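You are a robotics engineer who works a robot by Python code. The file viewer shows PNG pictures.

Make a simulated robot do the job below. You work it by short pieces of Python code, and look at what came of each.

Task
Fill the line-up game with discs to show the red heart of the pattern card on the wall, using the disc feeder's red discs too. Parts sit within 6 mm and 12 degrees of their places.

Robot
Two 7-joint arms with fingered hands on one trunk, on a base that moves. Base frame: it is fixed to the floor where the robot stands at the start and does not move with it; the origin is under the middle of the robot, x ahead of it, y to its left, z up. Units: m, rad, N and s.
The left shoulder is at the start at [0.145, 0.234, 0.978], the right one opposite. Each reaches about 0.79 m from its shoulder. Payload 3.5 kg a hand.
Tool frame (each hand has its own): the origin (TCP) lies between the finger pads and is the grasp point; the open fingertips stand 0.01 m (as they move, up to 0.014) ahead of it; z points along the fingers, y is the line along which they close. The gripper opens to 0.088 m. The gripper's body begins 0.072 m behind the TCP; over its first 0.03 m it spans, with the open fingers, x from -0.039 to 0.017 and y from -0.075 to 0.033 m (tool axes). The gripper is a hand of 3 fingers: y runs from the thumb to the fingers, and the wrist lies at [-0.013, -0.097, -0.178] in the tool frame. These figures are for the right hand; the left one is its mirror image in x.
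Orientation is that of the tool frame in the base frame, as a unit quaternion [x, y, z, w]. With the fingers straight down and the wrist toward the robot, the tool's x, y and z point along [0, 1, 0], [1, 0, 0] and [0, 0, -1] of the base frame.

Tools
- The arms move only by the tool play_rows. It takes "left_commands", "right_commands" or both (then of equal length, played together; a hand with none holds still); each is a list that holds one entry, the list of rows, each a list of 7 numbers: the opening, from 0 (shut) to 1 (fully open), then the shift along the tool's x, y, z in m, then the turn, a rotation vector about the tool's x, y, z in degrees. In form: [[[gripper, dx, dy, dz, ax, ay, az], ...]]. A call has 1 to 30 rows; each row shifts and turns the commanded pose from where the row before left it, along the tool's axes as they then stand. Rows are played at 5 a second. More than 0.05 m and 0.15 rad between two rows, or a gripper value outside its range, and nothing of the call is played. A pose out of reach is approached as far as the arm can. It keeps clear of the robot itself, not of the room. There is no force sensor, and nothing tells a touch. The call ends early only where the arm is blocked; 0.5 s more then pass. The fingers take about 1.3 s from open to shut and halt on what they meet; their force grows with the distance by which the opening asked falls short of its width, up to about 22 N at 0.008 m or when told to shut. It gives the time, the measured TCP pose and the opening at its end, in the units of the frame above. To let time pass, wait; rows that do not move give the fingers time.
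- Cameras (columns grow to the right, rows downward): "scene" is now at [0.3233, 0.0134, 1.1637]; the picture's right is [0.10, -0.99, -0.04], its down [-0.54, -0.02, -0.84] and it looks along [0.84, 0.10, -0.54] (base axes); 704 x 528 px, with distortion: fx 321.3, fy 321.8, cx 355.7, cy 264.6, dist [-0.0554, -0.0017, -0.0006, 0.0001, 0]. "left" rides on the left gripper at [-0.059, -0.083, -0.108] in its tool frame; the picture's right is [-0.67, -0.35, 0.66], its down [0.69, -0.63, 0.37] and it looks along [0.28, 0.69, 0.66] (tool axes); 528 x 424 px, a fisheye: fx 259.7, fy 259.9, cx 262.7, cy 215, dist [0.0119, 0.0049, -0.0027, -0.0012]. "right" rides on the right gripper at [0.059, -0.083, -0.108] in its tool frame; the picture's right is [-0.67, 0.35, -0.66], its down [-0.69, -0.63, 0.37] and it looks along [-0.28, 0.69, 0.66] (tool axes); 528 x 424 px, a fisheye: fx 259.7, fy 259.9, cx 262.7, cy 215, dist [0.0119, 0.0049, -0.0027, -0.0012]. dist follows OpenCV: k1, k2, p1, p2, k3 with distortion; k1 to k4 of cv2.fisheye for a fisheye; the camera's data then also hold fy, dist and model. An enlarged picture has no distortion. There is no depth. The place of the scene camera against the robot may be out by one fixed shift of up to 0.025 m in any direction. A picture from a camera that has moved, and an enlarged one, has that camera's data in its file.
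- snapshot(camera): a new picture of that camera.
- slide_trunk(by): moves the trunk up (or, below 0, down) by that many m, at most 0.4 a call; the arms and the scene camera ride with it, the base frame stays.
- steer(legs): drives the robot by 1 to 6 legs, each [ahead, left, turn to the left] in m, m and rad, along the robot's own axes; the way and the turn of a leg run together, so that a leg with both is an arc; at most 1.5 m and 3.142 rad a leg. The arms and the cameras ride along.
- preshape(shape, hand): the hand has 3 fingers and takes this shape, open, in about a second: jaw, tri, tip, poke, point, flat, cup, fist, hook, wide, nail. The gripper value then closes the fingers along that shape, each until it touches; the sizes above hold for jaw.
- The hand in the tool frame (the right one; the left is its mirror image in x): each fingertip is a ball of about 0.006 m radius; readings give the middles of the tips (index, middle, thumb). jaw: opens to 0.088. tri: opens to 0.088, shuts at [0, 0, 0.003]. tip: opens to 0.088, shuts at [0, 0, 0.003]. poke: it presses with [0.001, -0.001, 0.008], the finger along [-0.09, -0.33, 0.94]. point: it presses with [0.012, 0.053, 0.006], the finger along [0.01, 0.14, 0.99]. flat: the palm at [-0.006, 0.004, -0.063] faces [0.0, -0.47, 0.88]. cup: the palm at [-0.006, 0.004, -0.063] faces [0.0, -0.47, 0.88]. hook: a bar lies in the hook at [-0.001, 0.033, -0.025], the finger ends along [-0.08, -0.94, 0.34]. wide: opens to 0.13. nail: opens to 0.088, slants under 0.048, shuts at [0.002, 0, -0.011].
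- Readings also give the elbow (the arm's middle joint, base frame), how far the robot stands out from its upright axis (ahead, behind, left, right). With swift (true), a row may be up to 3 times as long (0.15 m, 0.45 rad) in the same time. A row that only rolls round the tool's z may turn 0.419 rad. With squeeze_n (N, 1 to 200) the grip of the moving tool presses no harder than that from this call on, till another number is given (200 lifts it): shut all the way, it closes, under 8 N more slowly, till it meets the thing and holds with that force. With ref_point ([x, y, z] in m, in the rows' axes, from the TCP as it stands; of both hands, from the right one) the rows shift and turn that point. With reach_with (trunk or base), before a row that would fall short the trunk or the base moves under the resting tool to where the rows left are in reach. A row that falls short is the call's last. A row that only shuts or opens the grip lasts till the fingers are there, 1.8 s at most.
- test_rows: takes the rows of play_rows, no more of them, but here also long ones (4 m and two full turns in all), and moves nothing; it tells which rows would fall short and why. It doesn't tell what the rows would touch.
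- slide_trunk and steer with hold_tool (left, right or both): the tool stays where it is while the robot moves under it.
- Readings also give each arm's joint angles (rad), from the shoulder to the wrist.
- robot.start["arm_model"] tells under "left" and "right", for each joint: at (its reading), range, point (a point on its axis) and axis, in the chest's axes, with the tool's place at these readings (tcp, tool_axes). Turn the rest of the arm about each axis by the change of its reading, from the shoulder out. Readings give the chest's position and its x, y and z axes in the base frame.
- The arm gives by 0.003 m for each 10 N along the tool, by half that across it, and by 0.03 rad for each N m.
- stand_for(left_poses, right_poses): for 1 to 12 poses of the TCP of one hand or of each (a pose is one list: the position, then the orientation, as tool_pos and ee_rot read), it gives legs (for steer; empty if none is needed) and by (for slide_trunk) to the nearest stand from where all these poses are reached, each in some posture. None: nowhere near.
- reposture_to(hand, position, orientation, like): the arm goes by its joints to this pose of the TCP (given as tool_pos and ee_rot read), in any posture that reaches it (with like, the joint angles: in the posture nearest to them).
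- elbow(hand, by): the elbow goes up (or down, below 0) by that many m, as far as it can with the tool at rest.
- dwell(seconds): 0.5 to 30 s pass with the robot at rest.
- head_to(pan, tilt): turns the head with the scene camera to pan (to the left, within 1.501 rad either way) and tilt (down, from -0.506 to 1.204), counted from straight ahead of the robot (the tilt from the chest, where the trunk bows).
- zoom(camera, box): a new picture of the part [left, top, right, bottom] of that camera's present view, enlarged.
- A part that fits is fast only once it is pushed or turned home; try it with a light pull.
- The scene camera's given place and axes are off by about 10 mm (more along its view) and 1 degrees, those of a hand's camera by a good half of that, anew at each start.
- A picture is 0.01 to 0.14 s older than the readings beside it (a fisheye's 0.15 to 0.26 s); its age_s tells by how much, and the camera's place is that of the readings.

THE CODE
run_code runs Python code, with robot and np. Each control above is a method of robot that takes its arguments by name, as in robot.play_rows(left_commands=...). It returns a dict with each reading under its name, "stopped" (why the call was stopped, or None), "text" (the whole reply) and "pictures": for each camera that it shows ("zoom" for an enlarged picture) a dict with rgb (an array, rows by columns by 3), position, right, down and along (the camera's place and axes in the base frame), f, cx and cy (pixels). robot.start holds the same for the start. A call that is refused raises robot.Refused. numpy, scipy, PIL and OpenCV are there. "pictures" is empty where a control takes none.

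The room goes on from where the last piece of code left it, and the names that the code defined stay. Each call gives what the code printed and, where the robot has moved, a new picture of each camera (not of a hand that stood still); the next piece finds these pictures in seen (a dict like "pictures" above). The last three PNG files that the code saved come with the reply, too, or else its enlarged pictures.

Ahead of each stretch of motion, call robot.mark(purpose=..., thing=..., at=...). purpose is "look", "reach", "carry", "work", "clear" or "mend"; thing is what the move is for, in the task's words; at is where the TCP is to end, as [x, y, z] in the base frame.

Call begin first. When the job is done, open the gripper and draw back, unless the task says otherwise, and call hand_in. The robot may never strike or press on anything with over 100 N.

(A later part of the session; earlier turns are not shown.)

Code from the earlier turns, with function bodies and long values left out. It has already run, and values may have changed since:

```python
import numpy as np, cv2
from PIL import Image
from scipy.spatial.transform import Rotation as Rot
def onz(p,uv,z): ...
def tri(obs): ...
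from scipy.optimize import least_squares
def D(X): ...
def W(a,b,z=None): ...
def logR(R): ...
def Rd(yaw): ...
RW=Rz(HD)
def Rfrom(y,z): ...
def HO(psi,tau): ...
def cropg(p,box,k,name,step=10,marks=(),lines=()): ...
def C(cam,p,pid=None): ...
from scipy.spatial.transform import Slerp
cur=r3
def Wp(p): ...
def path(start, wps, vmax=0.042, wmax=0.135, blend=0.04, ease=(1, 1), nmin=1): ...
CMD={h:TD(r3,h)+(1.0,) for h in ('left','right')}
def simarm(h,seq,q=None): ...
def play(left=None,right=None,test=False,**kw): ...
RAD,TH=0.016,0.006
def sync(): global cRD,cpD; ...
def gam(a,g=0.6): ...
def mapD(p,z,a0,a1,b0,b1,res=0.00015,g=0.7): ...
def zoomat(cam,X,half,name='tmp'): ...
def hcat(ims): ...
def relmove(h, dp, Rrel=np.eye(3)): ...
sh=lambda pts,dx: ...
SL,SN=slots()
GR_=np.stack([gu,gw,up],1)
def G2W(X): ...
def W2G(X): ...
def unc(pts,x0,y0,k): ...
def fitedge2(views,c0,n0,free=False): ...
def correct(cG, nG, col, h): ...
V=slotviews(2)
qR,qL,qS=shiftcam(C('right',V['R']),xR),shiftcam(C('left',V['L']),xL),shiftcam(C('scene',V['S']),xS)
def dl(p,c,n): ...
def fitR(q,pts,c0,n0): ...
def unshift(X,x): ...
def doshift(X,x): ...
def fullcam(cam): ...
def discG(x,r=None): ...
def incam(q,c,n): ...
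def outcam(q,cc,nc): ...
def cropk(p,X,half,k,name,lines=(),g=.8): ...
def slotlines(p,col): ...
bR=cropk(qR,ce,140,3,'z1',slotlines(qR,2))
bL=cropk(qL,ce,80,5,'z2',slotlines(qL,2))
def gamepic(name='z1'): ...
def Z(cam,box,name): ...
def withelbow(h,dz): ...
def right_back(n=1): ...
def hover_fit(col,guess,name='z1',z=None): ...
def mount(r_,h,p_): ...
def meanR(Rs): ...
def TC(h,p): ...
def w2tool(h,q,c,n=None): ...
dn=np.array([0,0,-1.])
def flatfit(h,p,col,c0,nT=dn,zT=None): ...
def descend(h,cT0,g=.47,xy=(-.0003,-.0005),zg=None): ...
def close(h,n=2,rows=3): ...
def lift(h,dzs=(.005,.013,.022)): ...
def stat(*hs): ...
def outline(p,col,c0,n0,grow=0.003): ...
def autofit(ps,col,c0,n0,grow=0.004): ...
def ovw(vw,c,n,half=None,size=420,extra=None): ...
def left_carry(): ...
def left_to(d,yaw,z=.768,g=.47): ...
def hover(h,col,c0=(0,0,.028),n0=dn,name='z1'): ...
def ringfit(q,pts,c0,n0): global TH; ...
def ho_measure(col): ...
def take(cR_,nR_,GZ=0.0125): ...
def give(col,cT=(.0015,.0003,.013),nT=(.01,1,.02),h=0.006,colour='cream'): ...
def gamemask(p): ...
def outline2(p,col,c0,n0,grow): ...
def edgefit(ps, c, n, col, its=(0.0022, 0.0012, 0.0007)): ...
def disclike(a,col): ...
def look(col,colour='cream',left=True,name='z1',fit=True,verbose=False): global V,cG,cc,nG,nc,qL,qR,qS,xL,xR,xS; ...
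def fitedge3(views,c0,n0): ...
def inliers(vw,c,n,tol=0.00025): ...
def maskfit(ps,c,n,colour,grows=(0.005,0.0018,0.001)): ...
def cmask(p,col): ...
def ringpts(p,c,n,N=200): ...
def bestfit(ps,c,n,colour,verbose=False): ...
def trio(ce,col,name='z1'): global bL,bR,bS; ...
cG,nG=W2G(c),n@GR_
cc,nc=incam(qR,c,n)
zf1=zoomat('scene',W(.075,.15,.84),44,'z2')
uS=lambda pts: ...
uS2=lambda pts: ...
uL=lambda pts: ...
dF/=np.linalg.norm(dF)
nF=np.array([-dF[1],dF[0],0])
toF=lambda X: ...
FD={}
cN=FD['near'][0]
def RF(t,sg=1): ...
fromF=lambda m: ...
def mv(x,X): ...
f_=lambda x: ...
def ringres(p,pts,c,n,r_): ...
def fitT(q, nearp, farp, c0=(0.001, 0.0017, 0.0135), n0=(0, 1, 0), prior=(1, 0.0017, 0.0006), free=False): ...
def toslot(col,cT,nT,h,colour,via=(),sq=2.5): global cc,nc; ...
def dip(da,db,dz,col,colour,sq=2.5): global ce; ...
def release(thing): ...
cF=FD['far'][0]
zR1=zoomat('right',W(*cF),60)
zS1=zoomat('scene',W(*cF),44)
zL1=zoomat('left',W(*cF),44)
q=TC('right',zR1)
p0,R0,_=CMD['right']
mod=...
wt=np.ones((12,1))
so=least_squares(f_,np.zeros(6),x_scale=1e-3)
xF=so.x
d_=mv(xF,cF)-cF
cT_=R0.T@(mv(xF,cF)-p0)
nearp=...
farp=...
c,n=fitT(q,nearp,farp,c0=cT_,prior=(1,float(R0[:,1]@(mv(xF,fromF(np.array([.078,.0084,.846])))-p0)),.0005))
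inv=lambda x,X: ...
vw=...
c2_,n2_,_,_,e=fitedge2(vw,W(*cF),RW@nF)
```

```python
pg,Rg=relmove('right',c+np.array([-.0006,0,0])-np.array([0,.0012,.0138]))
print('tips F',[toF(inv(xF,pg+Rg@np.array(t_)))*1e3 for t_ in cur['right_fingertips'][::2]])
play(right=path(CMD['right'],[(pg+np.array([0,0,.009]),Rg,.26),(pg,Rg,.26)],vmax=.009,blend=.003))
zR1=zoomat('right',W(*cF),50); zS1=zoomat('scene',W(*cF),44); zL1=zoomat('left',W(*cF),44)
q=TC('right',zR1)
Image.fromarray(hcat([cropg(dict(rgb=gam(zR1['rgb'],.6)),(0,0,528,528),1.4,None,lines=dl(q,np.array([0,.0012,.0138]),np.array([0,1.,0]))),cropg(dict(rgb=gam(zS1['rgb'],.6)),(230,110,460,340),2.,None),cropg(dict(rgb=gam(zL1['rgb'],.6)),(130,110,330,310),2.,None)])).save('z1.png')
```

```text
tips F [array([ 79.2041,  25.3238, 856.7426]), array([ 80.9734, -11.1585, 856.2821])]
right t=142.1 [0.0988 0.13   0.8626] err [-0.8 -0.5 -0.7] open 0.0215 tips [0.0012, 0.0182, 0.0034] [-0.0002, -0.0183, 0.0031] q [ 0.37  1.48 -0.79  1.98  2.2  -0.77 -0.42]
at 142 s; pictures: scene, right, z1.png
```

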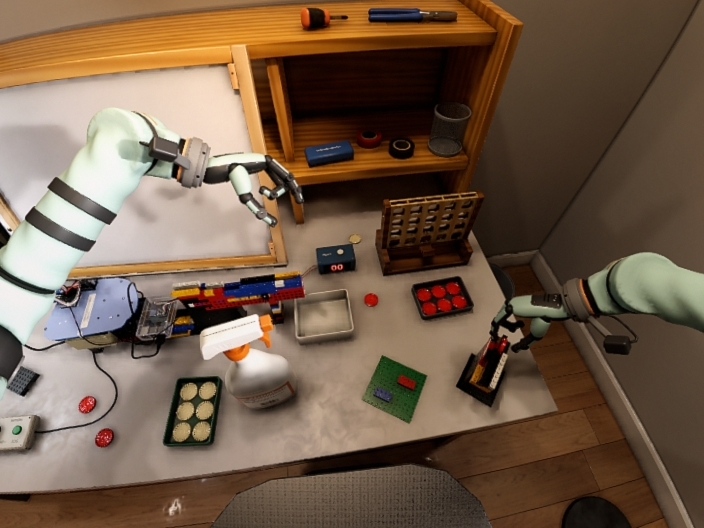

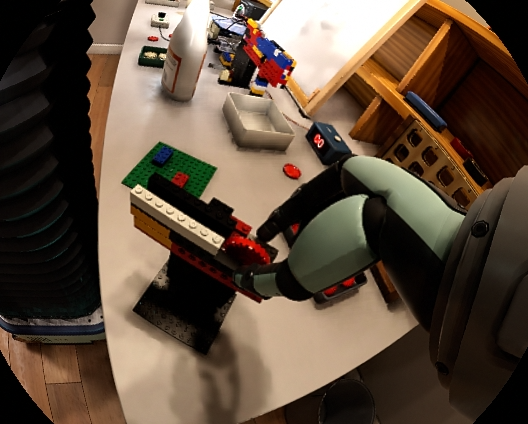

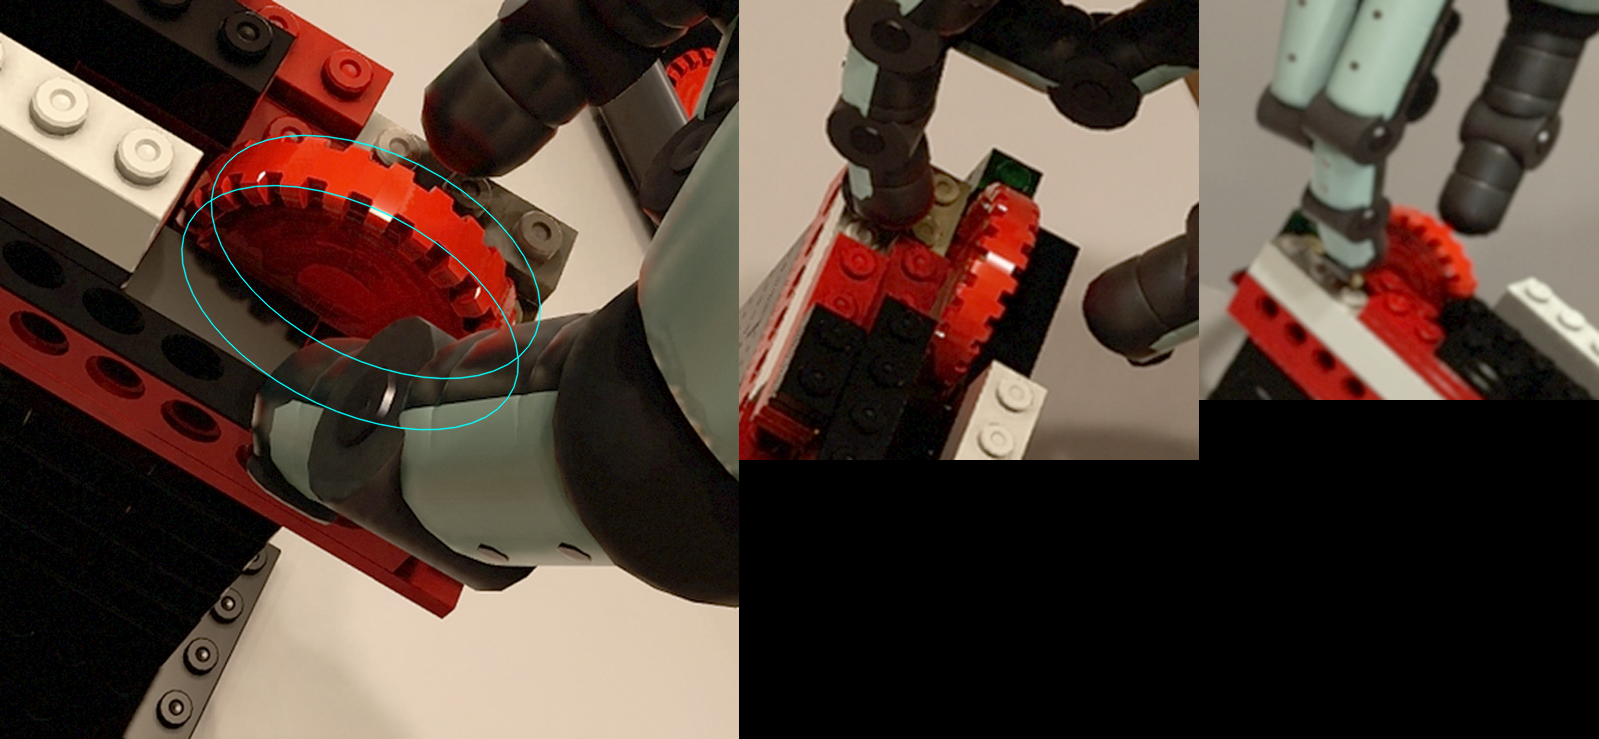

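```python
p,R,g=CMD['right']
play(right=[(p,R,0),(p,R,0)],squeeze_n=2.5)
robot.mark(purpose="carry", thing="feeder's red disc to column 3", at=Wp(SL[2]+[0,0,.017]))
play(right=[(p+np.array([0,0,dz]),R,0) for dz in (.004,.012,.025,.04)],squeeze_n=2.5)
Xd=W(*(CMD['right'][0]+R@np.array([0,0,.013])))
zR2=zoomat('right',Xd,50); qh=TC('right',zR2)
Image.fromarray(cropg(dict(rgb=gam(zR2['rgb'],.6)),(140,115,420,365),3,None,lines=dl(qh,cT_*0+[-.0005,.0017,.014],np.array([.011,1,.031])))).save('z1.png')
```

```text
right t=143.4 [0.0988 0.1295 0.8628] err [-0.8 -1.  -0.5] open 0.0016 tips [0.0005, 0.0099, 0.0041] [-0.0005, -0.0073, 0.0041] q [ 0.37  1.48 -0.79  1.98  2.2  -0.78 -0.42]
right t=144.6 [0.0973 0.1282 0.905 ] err [-2.3 -2.3  1.7] open 0.0018 tips [0.0014, 0.0091, 0.0034] [-0.0005, -0.0073, 0.0041] q [ 0.38  1.58 -0.74  2.05  2.28 -0.8  -0.38]
at 145 s; pictures: scene, right, z1.png
```

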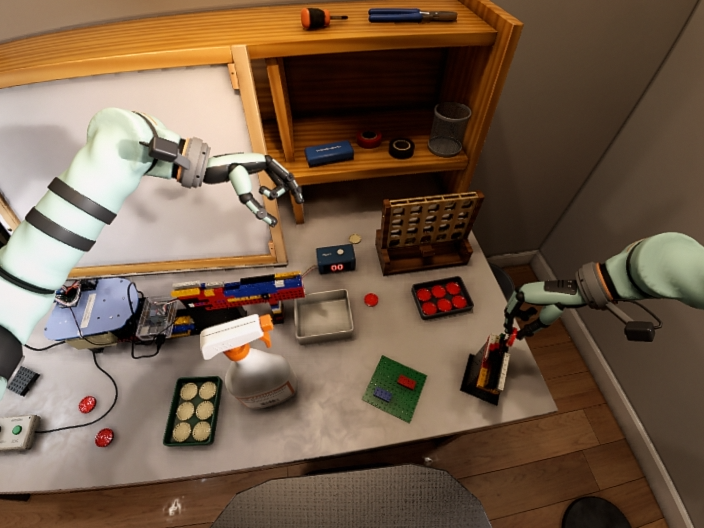

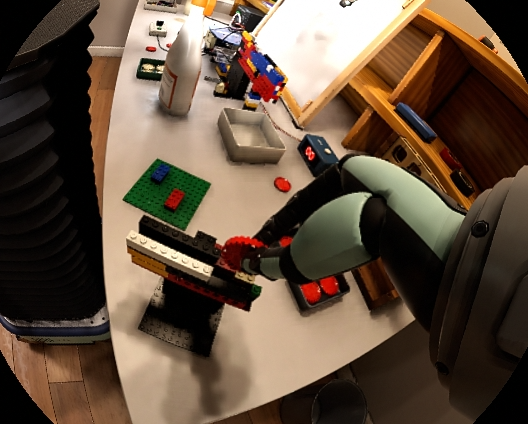

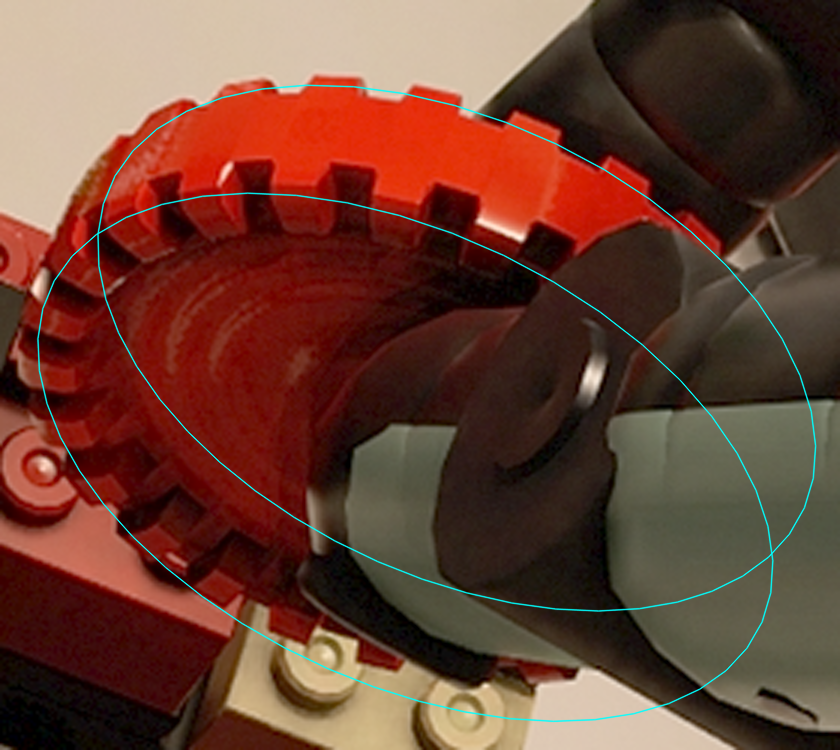

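```python
zS2=zoomat('scene',W(.075,.15,.82),44)
Image.fromarray(hcat([gam(zf1['rgb'],.6),gam(zS2['rgb'],.6)])).save('z1.png')
nearp=unc([(20,350),(33,295),(65,250),(105,212),(150,195),(180,192),(222,186),(272,192),(328,190),(372,198),(425,208),(475,224),(522,243),(30,405),(70,482),(120,530),(200,588),(275,632),(358,660)],140,115,3)
farp=unc([(120,138),(160,110),(195,98),(228,86),(272,80),(315,75),(362,77),(415,87),(460,95),(517,111),(558,127),(612,157),(648,177),(690,212),(720,237)],140,115,3)
cT_,nT_=fitT(qh,nearp,farp)
Image.fromarray(ovw([(qh,nearp+farp)],cT_,nT_,size=600)[0]).save('z2.png')
```

```text
c [ 0.65  1.59 13.37] n [0.082 0.994 0.071] r 15.91 t 5.77 rms 0.79
at 145 s; pictures: z1.png, z2.png
```

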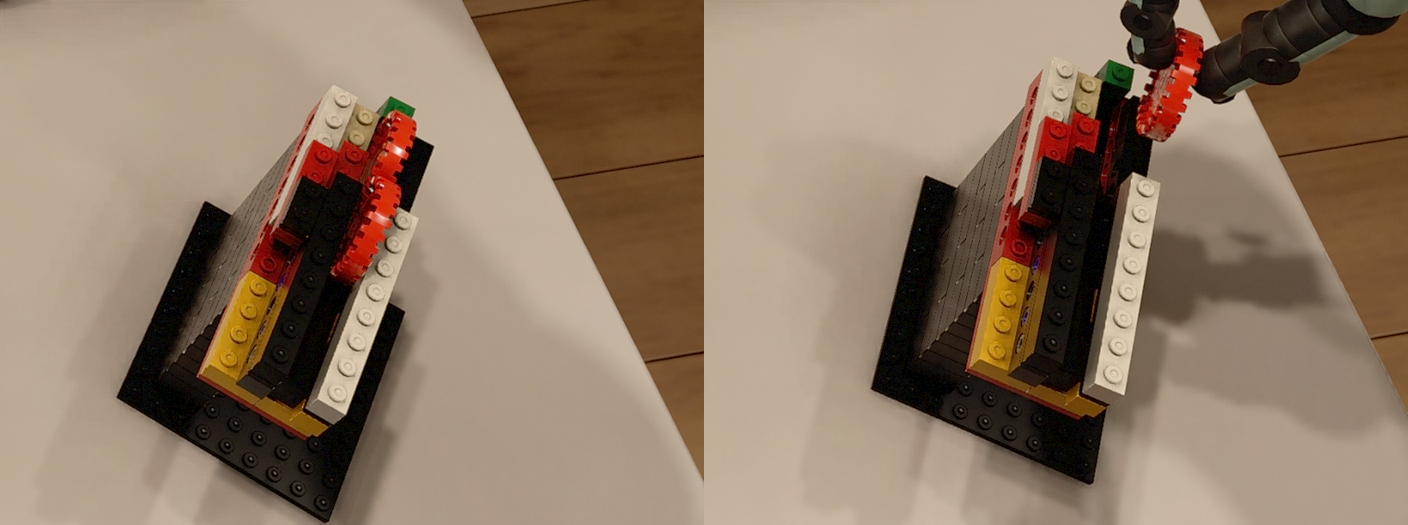

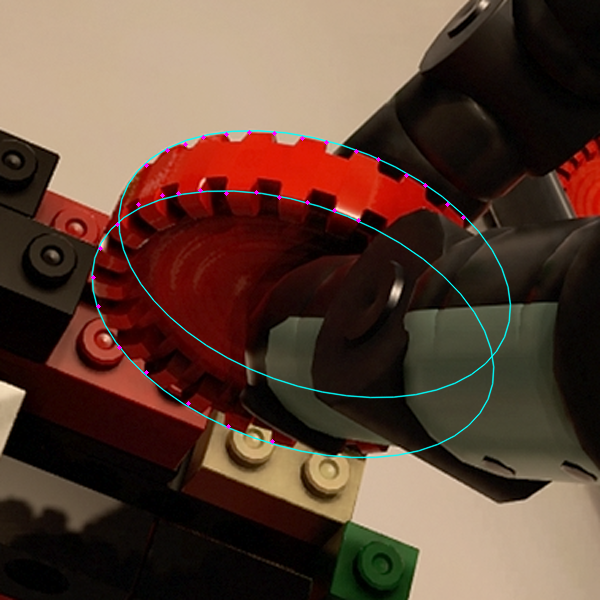

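```python
b0=[D(onz(C('scene',zf1),uv,.741)) for uv in [(205,202),(118,398),(329,521)]]; b1=[D(onz(C('scene',zS2),(uv[0]-704,uv[1]),.741)) for uv in [(927,176),(872,389),(1091,484)]]
an=lambda v:np.degrees(np.arctan2(v[1],v[0])); print('feeder turn',an(b1[0]-b1[1])-an(b0[0]-b0[1]),'shift',(b1[0]+b1[2]-b0[0]-b0[2])/2)
OFF=np.array([-.0006,.0012,-.0006])
p,R,_=CMD['right']
toslot(4,cT_,nT_,.004,"feeder's red",via=[(p+np.array([.03,0,.05]),Slerp([0,1],Rot.from_matrix([R,Rd(0)]))(.1).as_matrix(),0)])
look(4,'red',fit=False); ce=G2W(cG); trio(ce,4,'z2')
```

```text
feeder turn 7.99750685415615 shift [ 0.0011 -0.0058  0.    ]
right 12 rows; bottle 0.296 margin 0.44 err 0.0002 |q6| 0.81 dq 0.24 [ 1.11  1.   -1.02  1.5   1.17 -1.19  1.22] elbow [ 0.04 -0.01  1.14]
right t=147.5 [0.391  0.1402 0.9544] err [-0.9  1.7 -0. ] open 0.0008 tips [0.0014, 0.0091, 0.0034] [0.0014, -0.0075, 0.0033] q [ 1.11  1.   -1.01  1.5   1.17 -1.19  1.22]
disc mm [-0.01  0.03 19.97] n [ 0.004  1.    -0.003] foot w -0.02 h 3.97 med 0.00
at 147 s; pictures: scene, right, z1.png, z2.png
```

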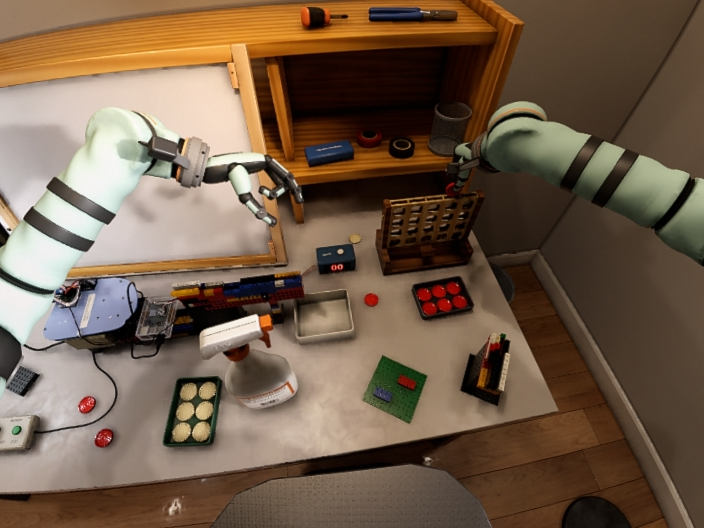

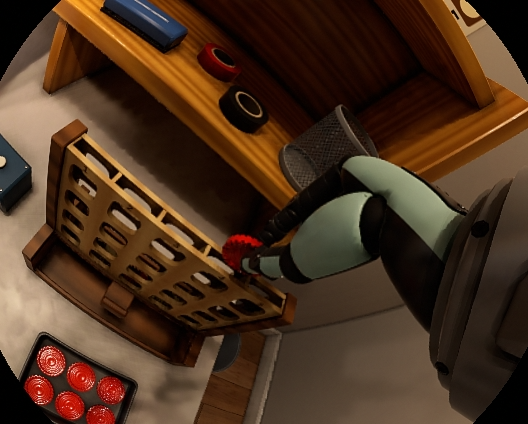

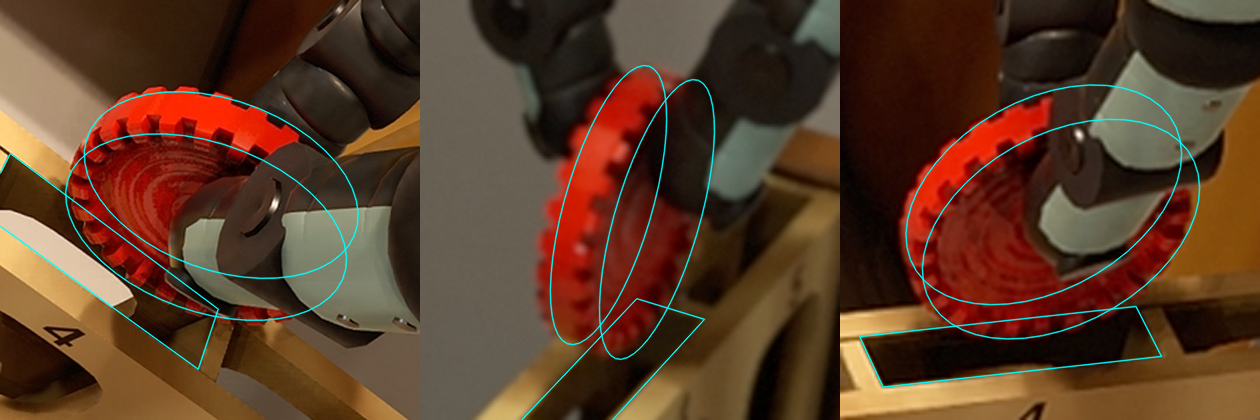

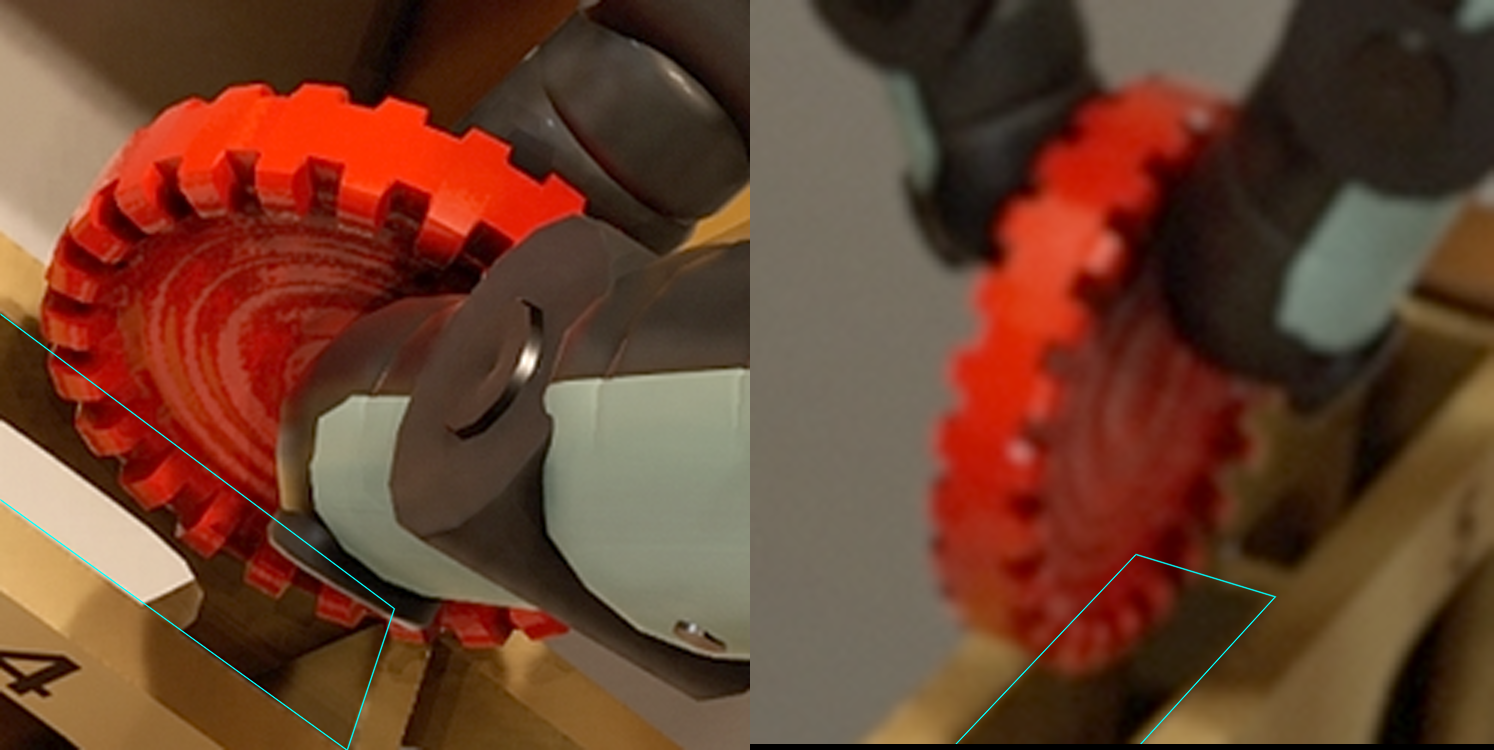

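```python
def refit(nearp,farp,col,Lp=None,prior=(1,.0017,.0006)):
    global cc,nc,cG,nG,ce
    q=TC('right',V['R']); nearp=unc(nearp,*bR); farp=unc(farp,*bR); c0,n0=outcam(q,cc,nc)
    c,n=fitT(q,nearp,farp,c0,n0,prior); cc,nc=incam(q,c,n); c,n=outcam(qR,cc,nc); vw=[(qR,nearp+farp),(qL,[]),(qS,[])]
    def rep(t,c,n):
        g,m=W2G(c),n@GR_; print(t,'u %.2f w %.2f n'%(g[0]*1e3-37*(col-3),g[1]*1e3),np.round(m,3),'foot w %.2f h %.2f'%((g[1]+RAD*m[2])*1e3,(g[2]-RAD)*1e3)); return g,m
    cG,nG=rep('R ',c,n); ce=c
    if Lp:
        vw[1]=(qL,unc(sh(Lp,750),*bL)); c2,n2,_,_,e=fitedge2(vw[:2] if False else [(qR,farp+nearp[:3]+nearp[-5:]),vw[1]],c,n); rep('RL',c2,n2)
    Image.fromarray(hcat(ovw(vw,c,n,extra=lambda p:slotlines(p,col),size=500))).save('z1.png')
refit([(42,320),(52,268),(75,230),(118,195),(150,190),(180,178),(225,180),(258,175),(300,183),(338,192),(385,205),(425,220),(465,238),(52,378),(80,435),(125,490),(182,542),(247,580),(320,612),(395,640),(465,645),(530,638)],
      [(135,135),(175,105),(200,97),(232,86),(268,85),(303,83),(345,87),(388,97),(427,107),(473,128),(510,147),(552,172),(583,200)],4,
      [(1150,76),(1095,97),(1048,145),(1005,205),(975,285),(950,360),(933,435),(928,500),(928,560),(945,612),(1000,645),(1070,675),(1120,650),(1170,600),(1215,520),(1248,440)])
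```

```text
c [ 0.53  2.2  14.38] n [-0.01   0.999  0.05 ] r 15.80 t 6.05 rms 0.73
R  u 0.16 w 0.69 n [0.096 0.995 0.017] foot w 0.97 h 3.00
RL u 0.45 w 0.84 n [0.093 0.995 0.031] foot w 1.33 h 3.07
at 147 s; pictures: z1.png
```

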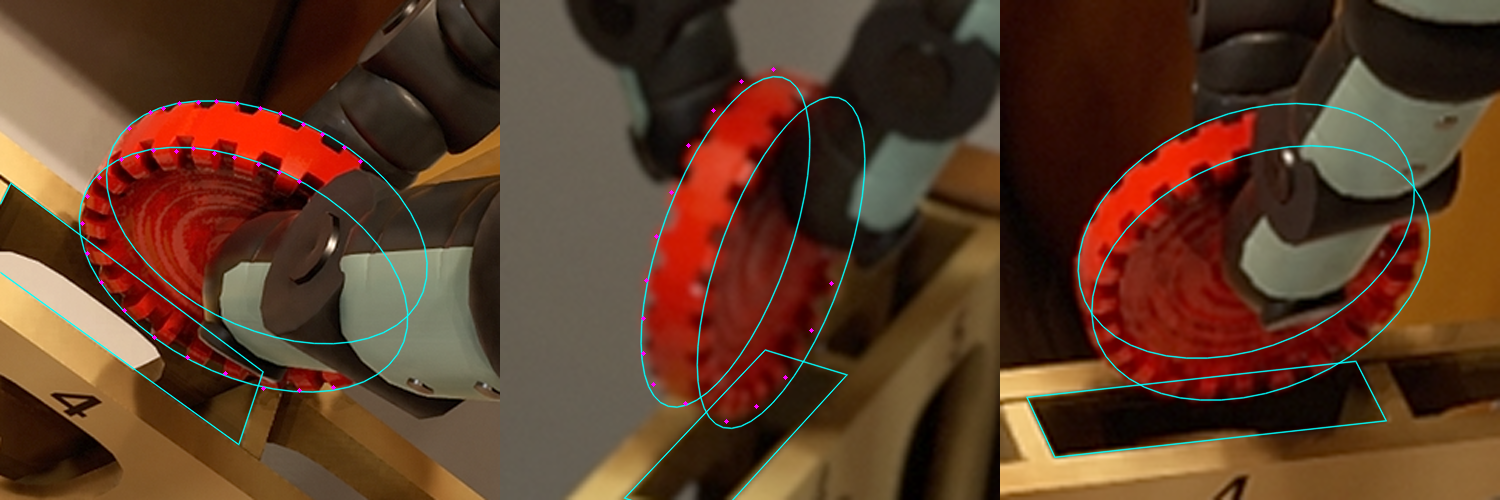

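```python
def dip2(cG,nG,col,h,colour,sq=2.5):
    global ce
    p,R,g=CMD['right']; tp,tR=correct(cG,nG,col,h); dz=tp[2]-p[2]; print('corr',np.round((tp-p)*1e3,2),np.round(logR(tR@R.T),3))
    play(right=[(tp-[0,0,dz*.9],tR,0),(tp-[0,0,dz*.55],tR,0),(tp,tR,0)],squeeze_n=sq)
    look(col,colour,fit=False); ce=G2W(globals()['cG']); trio(ce,col,'z2')
dip2(cG+[0,.0001,0],nG*[.85,1,1],4,-.003,'red')
```

```text
corr [-0.74 -0.23 -5.91] [0.    0.018 0.082]
right t=148.4 [0.3919 0.1387 0.9489] err [0.7 0.5 0.4] open 0.0008 tips [0.0014, 0.0091, 0.0034] [0.0014, -0.0075, 0.0033] q [ 1.1   1.   -1.01  1.47  1.23 -1.13  1.07]
disc mm [-0.14  0.04 14.44] n [0.008 1.    0.001] foot w 0.06 h -1.56 med 0.00
at 148 s; pictures: scene, right, z1.png, z2.png
```

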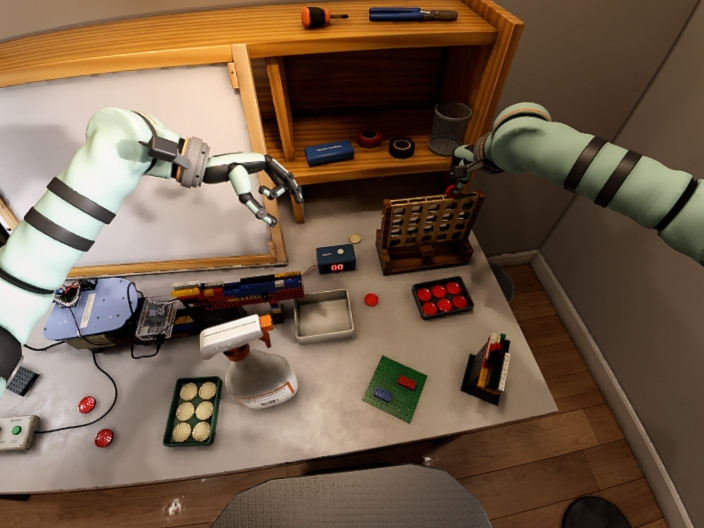

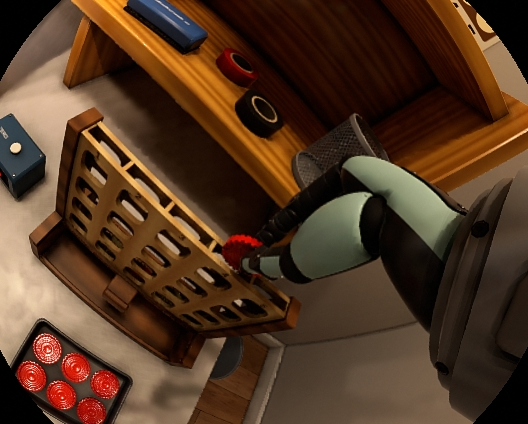

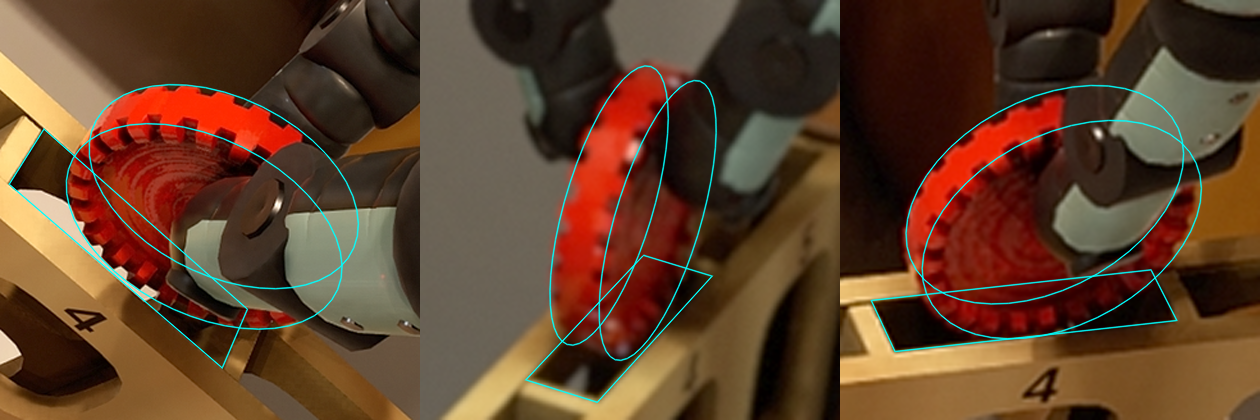

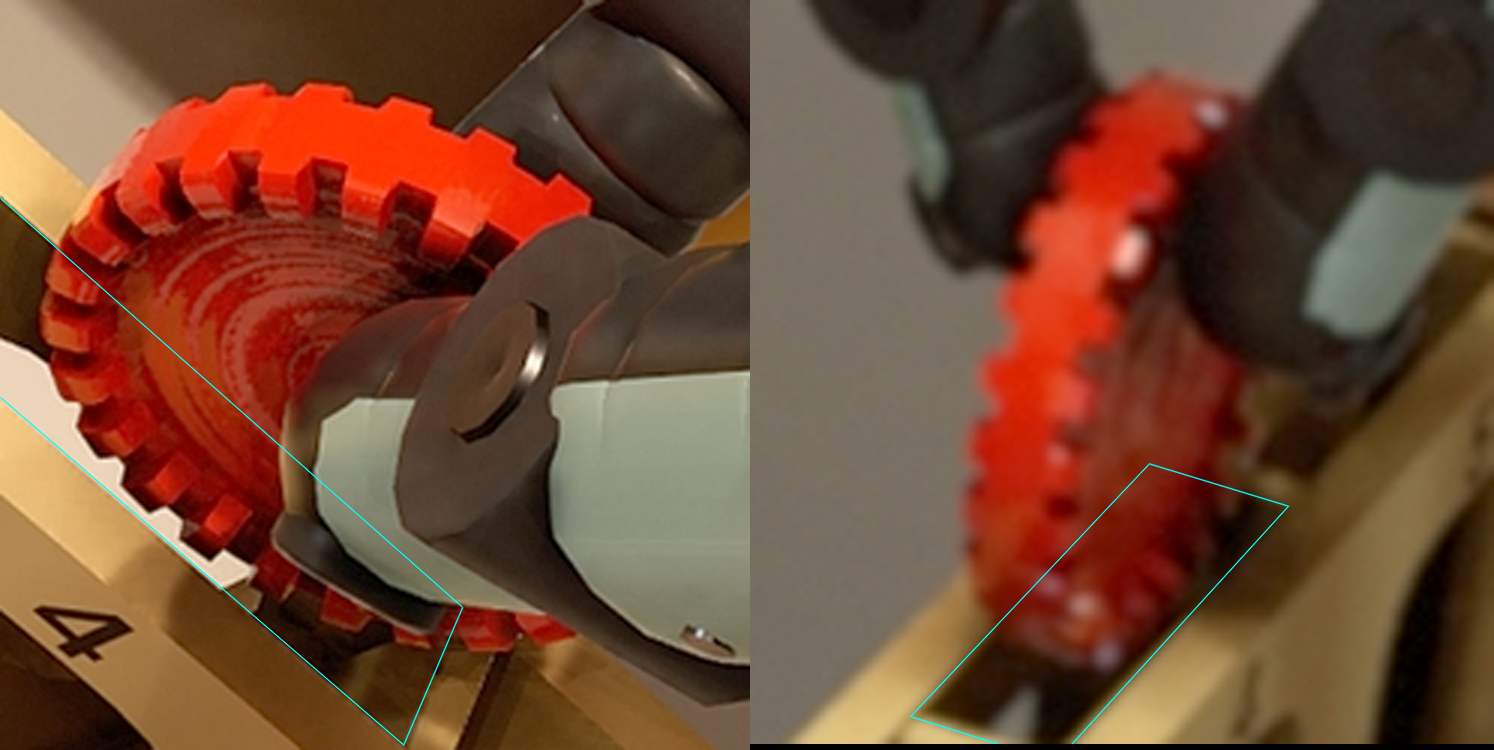

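```python
dip(0,0,-.010,4,'red')
zT=zoomat('scene',W(.10,.686,.745),50)
Image.fromarray(mapD(C('scene',zT),.745,.03,.18,.62,.76)).save('z2.png')
Image.fromarray(cv2.resize(gam(zT['rgb'],.7),None,fx=1.5,fy=1.5,interpolation=cv2.INTER_CUBIC)).save('z3.png')
```

```text
right t=149.5 [0.3911 0.1402 0.9383] err [-0.1  2.  -0.2] open 0.0008 tips [0.0014, 0.0091, 0.0034] [0.0014, -0.0075, 0.0033] q [ 1.09  0.99 -1.01  1.47  1.2  -1.11  1.07]
disc mm [-0.46 -0.27  2.72] n [0.007 1.    0.001] foot w -0.25 h -13.28 med 0.00
at 149 s; pictures: scene, right, z1.png, z2.png, z3.png
```

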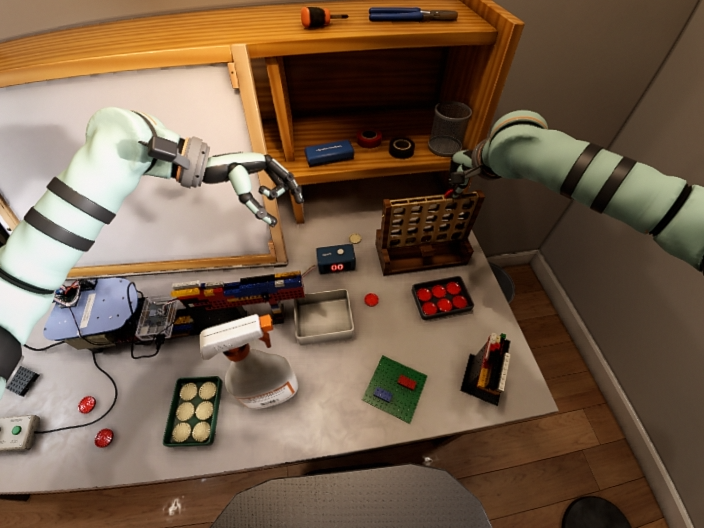

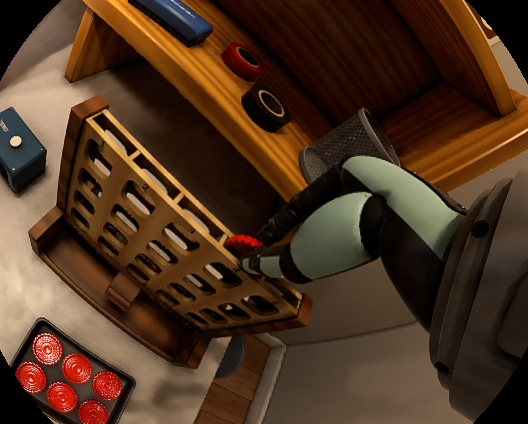

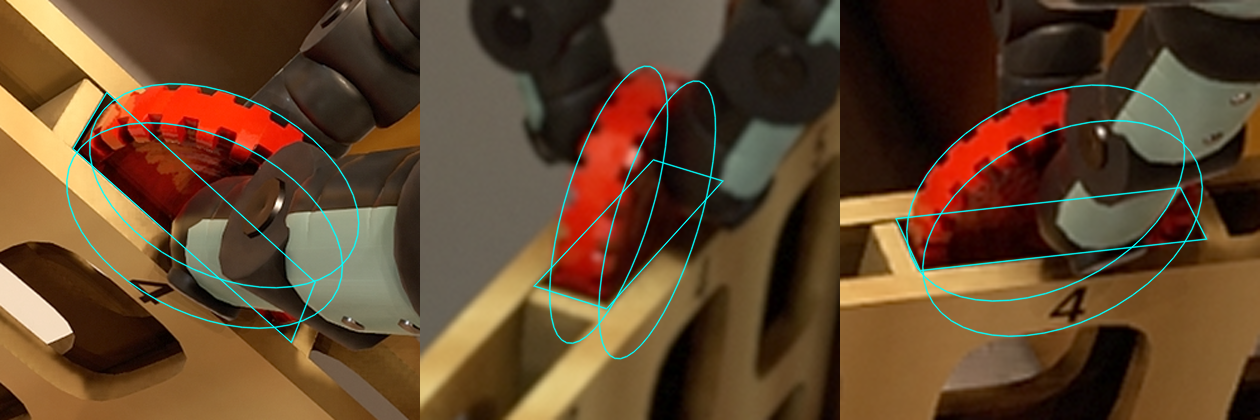

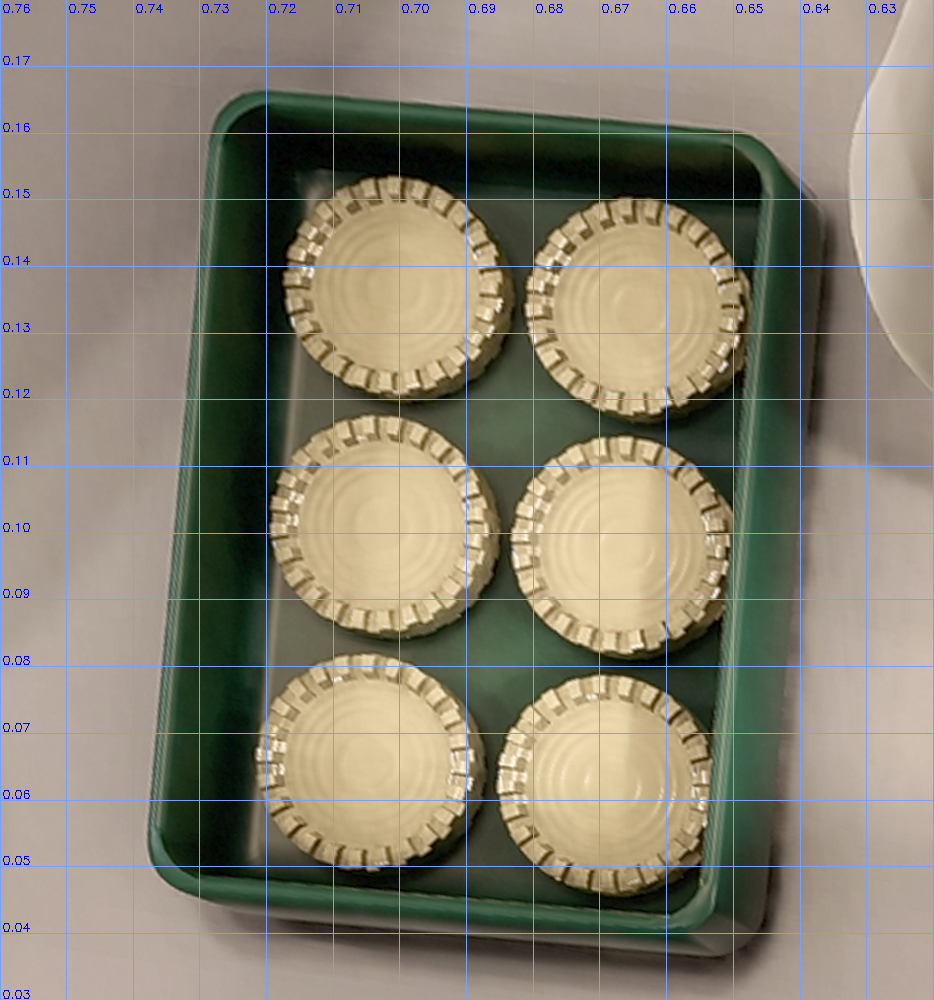

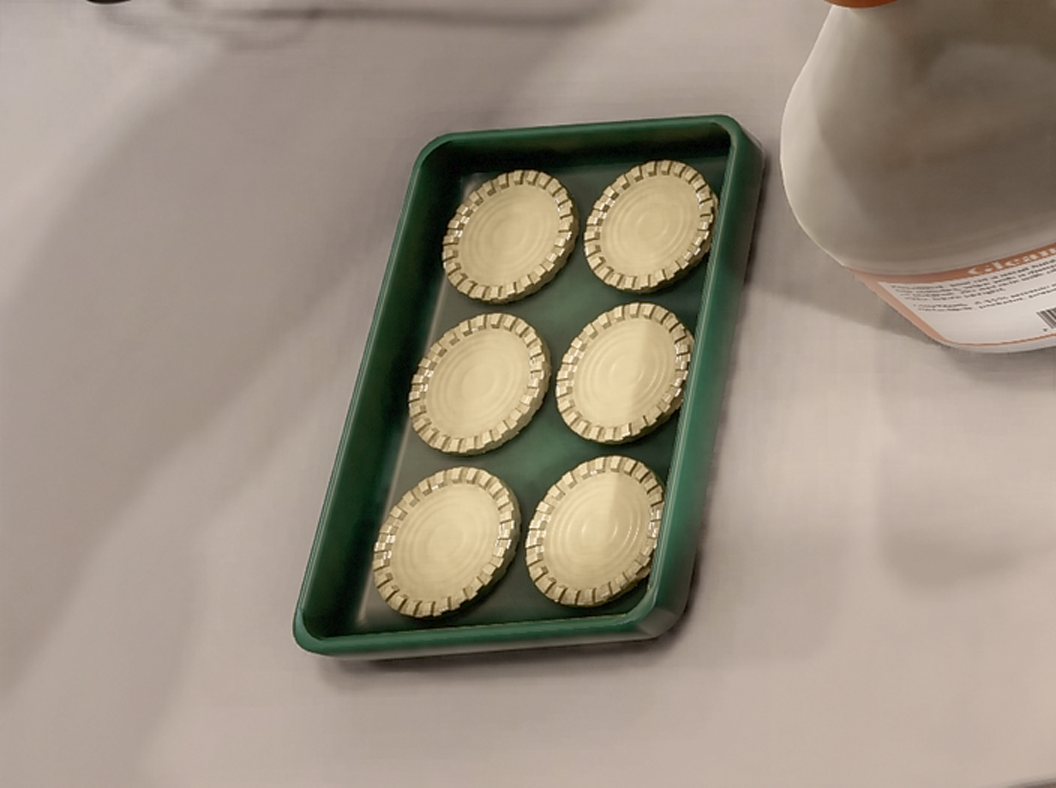

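```python
def Rt(yaw,t):
    R=Rd(yaw); return Rfrom(R[:,1],dn*np.cos(t)+R[:,0]*np.sin(t))
BALL=np.array([0,0,.0037])
c3=np.array([.1005,.7035,.743]); Rp=Rt(-.70,.3)
def left_in(pt,Rp,g,b1=.75):
    yaw=np.arctan2(Rp[1,1],Rp[0,1])
    return [(p,R,g) for p,R,_ in path(CMD['left'],[((.25,.68,1.06),HO(-.6,.3)[0],g),((.17,b1,.93),Rt(yaw,0),g),(pt+np.array([.005,.005,.04]),Rp,g),(pt,Rp,g)])]
sync()
for b1 in (.72,.75,.78):
    seq=left_in(c3+np.array([0,0,.036])-Rp@BALL,Rp,.44,b1); q=simarm('left',seq)
for yaw,t in ((-.7,.3),(-.7,0),(-.84,0),(-1.1,0),(-.7,-.3)):
    for P_ in ((.1005,.7035,.748),(.155,.717,.77),(.097,.667,.748),(.133,.665,.752),(.061,.670,.752)):
        print(yaw,t,P_,end=' '); simarm('left',path(seq[-1],[(np.array(P_),Rt(yaw,t),.4)]),q)
```

```text
left 15 rows; bottle 0.071 margin 0.16 err 0.0001 |q6| 0.99 dq 0.27 [-0.33  0.83 -0.3   2.26  0.58 -0.99  0.2 ] elbow [-0.24  0.89  1.  ]
left 15 rows; bottle 0.071 margin 0.16 err 0.0001 |q6| 1.01 dq 0.29 [-0.34  0.78 -0.27  2.26  0.61 -1.01  0.15] elbow [-0.25  0.88  0.99]
left 16 rows; bottle 0.071 margin 0.17 err 0.0001 |q6| 1.03 dq 0.28 [-0.35  0.74 -0.24  2.26  0.63 -1.03  0.1 ] elbow [-0.25  0.87  0.98]
-0.7 0.3 (0.1005, 0.7035, 0.748) left 2 rows; bottle 0.071 margin 0.31 err 0.0000 |q6| 0.92 dq 0.06 [-0.35  0.7  -0.28  2.15  0.57 -0.92  0.03] elbow [-0.25  0.86  0.98]
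-0.7 0.3 (0.155, 0.717, 0.77) left 3 rows; bottle 0.069 margin 0.29 err 0.0000 |q6| 1.00 dq 0.10 [-0.18  0.77 -0.26  2.08  0.73 -1.    0.06] elbow [-0.2   0.88  0.98]
-0.7 0.3 (0.097, 0.667, 0.748) left 3 rows; bottle 0.040 margin 0.27 err 0.0000 |q6| 1.01 dq 0.09 [-0.33  0.6  -0.34  2.18  0.48 -1.01  0.08] elbow [-0.25  0.84  0.96]
-0.7 0.3 (0.133, 0.665, 0.752) left 3 rows; bottle 0.024 margin 0.28 err 0.0000 |q6| 1.04 dq 0.08 [-0.21  0.6  -0.34  2.11  0.54 -1.06  0.1 ] elbow [-0.22  0.84  0.95]
-0.7 0.3 (0.061, 0.67, 0.752) left 3 rows; bottle 0.064 margin 0.25 err 0.0000 |q6| 0.96 dq 0.12 [-0.45  0.61 -0.34  2.25  0.42 -0.96  0.06] elbow [-0.29  0.84  0.97]
-0.7 0 (0.1005, 0.7035, 0.748) left 4 rows; bottle 0.072 margin 0.28 err 0.0000 |q6| 0.86 dq 0.16 [-0.25  0.89 -0.3   2.05  1.05 -0.86 -0.01] elbow [-0.21  0.9   1.  ]
-0.7 0 (0.155, 0.717, 0.77) left 4 rows; bottle 0.071 margin 0.28 err 0.0001 |q6| 0.94 dq 0.22 [-0.09  0.93 -0.29  1.96  1.21 -0.94 -0.02] elbow [-0.17  0.91  1.01]
-0.7 0 (0.097, 0.667, 0.748) left 4 rows; bottle 0.049 margin 0.27 err 0.0002 |q6| 0.97 dq 0.12 [-0.23  0.78 -0.33  2.09  0.94 -0.97  0.08] elbow [-0.21  0.88  0.98]
-0.7 0 (0.133, 0.665, 0.752) left 4 rows; bottle 0.038 margin 0.28 err 0.0000 |q6| 1.02 dq 0.14 [-0.11  0.77 -0.34  2.02  1.   -1.02  0.09] elbow [-0.18  0.87  0.97]
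-0.7 0 (0.061, 0.67, 0.752) left 4 rows; bottle 0.069 margin 0.26 err 0.0002 |q6| 0.93 dq 0.10 [-0.35  0.8  -0.31  2.18  0.89 -0.93  0.08] elbow [-0.25  0.88  0.99]
-0.84 0 (0.1005, 0.7035, 0.748) left 4 rows; bottle 0.073 margin 0.28 err 0.0001 |q6| 0.80 dq 0.22 [-0.18  0.99 -0.38  2.01  1.2  -0.8  -0.18] elbow [-0.19  0.92  1.02]
-0.84 0 (0.155, 0.717, 0.77) left 4 rows; bottle 0.072 margin 0.29 err 0.0001 |q6| 0.88 dq 0.28 [-0.03  1.01 -0.37  1.91  1.36 -0.88 -0.2 ] elbow [-0.15  0.92  1.02]
-0.84 0 (0.097, 0.667, 0.748) left 4 rows; bottle 0.052 margin 0.27 err 0.0000 |q6| 0.91 dq 0.17 [-0.17  0.88 -0.39  2.06  1.07 -0.91 -0.06] elbow [-0.19  0.9   1.  ]
-0.84 0 (0.133, 0.665, 0.752) left 4 rows; bottle 0.042 margin 0.28 err 0.0000 |q6| 0.96 dq 0.19 [-0.06  0.86 -0.4   1.99  1.14 -0.96 -0.06] elbow [-0.16  0.89  0.99]
-0.84 0 (0.061, 0.67, 0.752) left 4 rows; bottle 0.071 margin 0.26 err 0.0000 |q6| 0.87 dq 0.14 [-0.29  0.9  -0.37  2.15  1.01 -0.87 -0.06] elbow [-0.22  0.9   1.01]
-1.1 0 (0.1005, 0.7035, 0.748) left 6 rows; bottle 0.072 margin 0.27 err 0.0001 |q6| 0.75 dq 0.21 [-0.05  1.12 -0.53  1.94  1.5  -0.76 -0.54] elbow [-0.15  0.93  1.05]
-1.1 0 (0.155, 0.717, 0.77) left 6 rows; bottle 0.072 margin 0.27 err 0.0001 |q6| 0.84 dq 0.26 [ 0.09  1.1  -0.49  1.83  1.67 -0.89 -0.57] elbow [-0.12  0.93  1.05]
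-1.1 0 (0.097, 0.667, 0.748) left 6 rows; bottle 0.057 margin 0.27 err 0.0000 |q6| 0.84 dq 0.17 [-0.04  1.02 -0.53  2.    1.34 -0.84 -0.37] elbow [-0.15  0.92  1.02]
-1.1 0 (0.133, 0.665, 0.752) left 6 rows; bottle 0.048 margin 0.27 err 0.0000 |q6| 0.90 dq 0.19 [ 0.07  0.98 -0.53  1.92  1.41 -0.9  -0.38] elbow [-0.13  0.91  1.01]
-1.1 0 (0.061, 0.67, 0.752) left 6 rows; bottle 0.071 margin 0.26 err 0.0000 |q6| 0.79 dq 0.15 [-0.15  1.06 -0.51  2.09  1.27 -0.79 -0.35] elbow [-0.18  0.93  1.04]
-0.7 -0.3 (0.1005, 0.7035, 0.748) left 6 rows; bottle 0.072 margin 0.27 err 0.0001 |q6| 0.83 dq 0.23 [-0.13  1.   -0.36  1.87  1.62 -0.84 -0.23] elbow [-0.18  0.92  1.02]
-0.7 -0.3 (0.155, 0.717, 0.77) left 6 rows; bottle 0.071 margin 0.28 err 0.0001 |q6| 0.92 dq 0.26 [ 0.02  1.   -0.34  1.76  1.74 -0.97 -0.22] elbow [-0.14  0.92  1.02]
-0.7 -0.3 (0.097, 0.667, 0.748) left 6 rows; bottle 0.062 margin 0.27 err 0.0000 |q6| 0.90 dq 0.18 [-0.13  0.91 -0.37  1.93  1.45 -0.9  -0.08] elbow [-0.18  0.9   1.  ]
-0.7 -0.3 (0.133, 0.665, 0.752) left 6 rows; bottle 0.055 margin 0.27 err 0.0000 |q6| 0.95 dq 0.19 [-0.02  0.88 -0.38  1.85  1.5  -0.96 -0.07] elbow [-0.15  0.9   0.99]
-0.7 -0.3 (0.061, 0.67, 0.752) left 6 rows; bottle 0.071 margin 0.26 err 0.0000 |q6| 0.84 dq 0.18 [-0.24  0.95 -0.36  2.03  1.41 -0.84 -0.08] elbow [-0.21  0.91  1.02]
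at 149 s; pictures: none, as the robot has not moved
```

```python
s1=release("red disc in column 4"); play(right=s1[:2])
robot.mark(purpose="reach", thing="cream disc in the green tray", at=Wp(c3+np.array([0,0,.008])))
seqL=left_in(c3+np.array([0,0,.03])-Rp@BALL,Rp,.42,.73)
seqR=right_back(len(seqL))
dm=min(np.linalg.norm(a_[0]-b_[0]) for a_,b_ in zip(seqL,seqR)); print('min TCP distance',dm)
play(left=seqL,right=seqR)
zl1=zoomat('left',W(.11,.69,.745),130); zl2=zoomat('left',W(*c3),60); zS1=zoomat('scene',W(.10,.686,.76),50)
Image.fromarray(cropg(dict(rgb=gam(zl1['rgb'],.7)),(0,0,528,528),2,None)).save('z1.png'); Image.fromarray(hcat([gam(zl2['rgb'],.7),gam(zS1['rgb'],.7)])).save('z2.png'); gamepic('z3')
```

```text
right t=151.3 [0.3906 0.1385 0.9474] err [-0.6  0.2  0.9] open 0.0223 tips [0.0, 0.017, 0.0029] [0.0002, -0.0184, 0.0019] q [ 1.1   1.   -1.01  1.48  1.22 -1.12  1.07]
min TCP distance 0.36362280828762555
left t=155.4 [0.099  0.7018 0.7781] err [-0.8 -0.9  1.6] open 0.0364 tips [-0.0001, 0.0239, 0.0027] [0.0, -0.025, 0.003] q [-0.32  0.79 -0.29  2.24  0.61 -1.    0.15]
right t=155.4 [0.2245 0.4032 1.0804] err [ 0.5 -0.4 -1.1] open 0.0223 tips [0.0, 0.017, 0.0029] [0.0002, -0.0184, 0.0019] q [ 0.91  0.9  -0.84  2.3   0.62 -0.87  1.11]
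at 155 s; pictures: scene, right, left, z1.png, z2.png, z3.png
```

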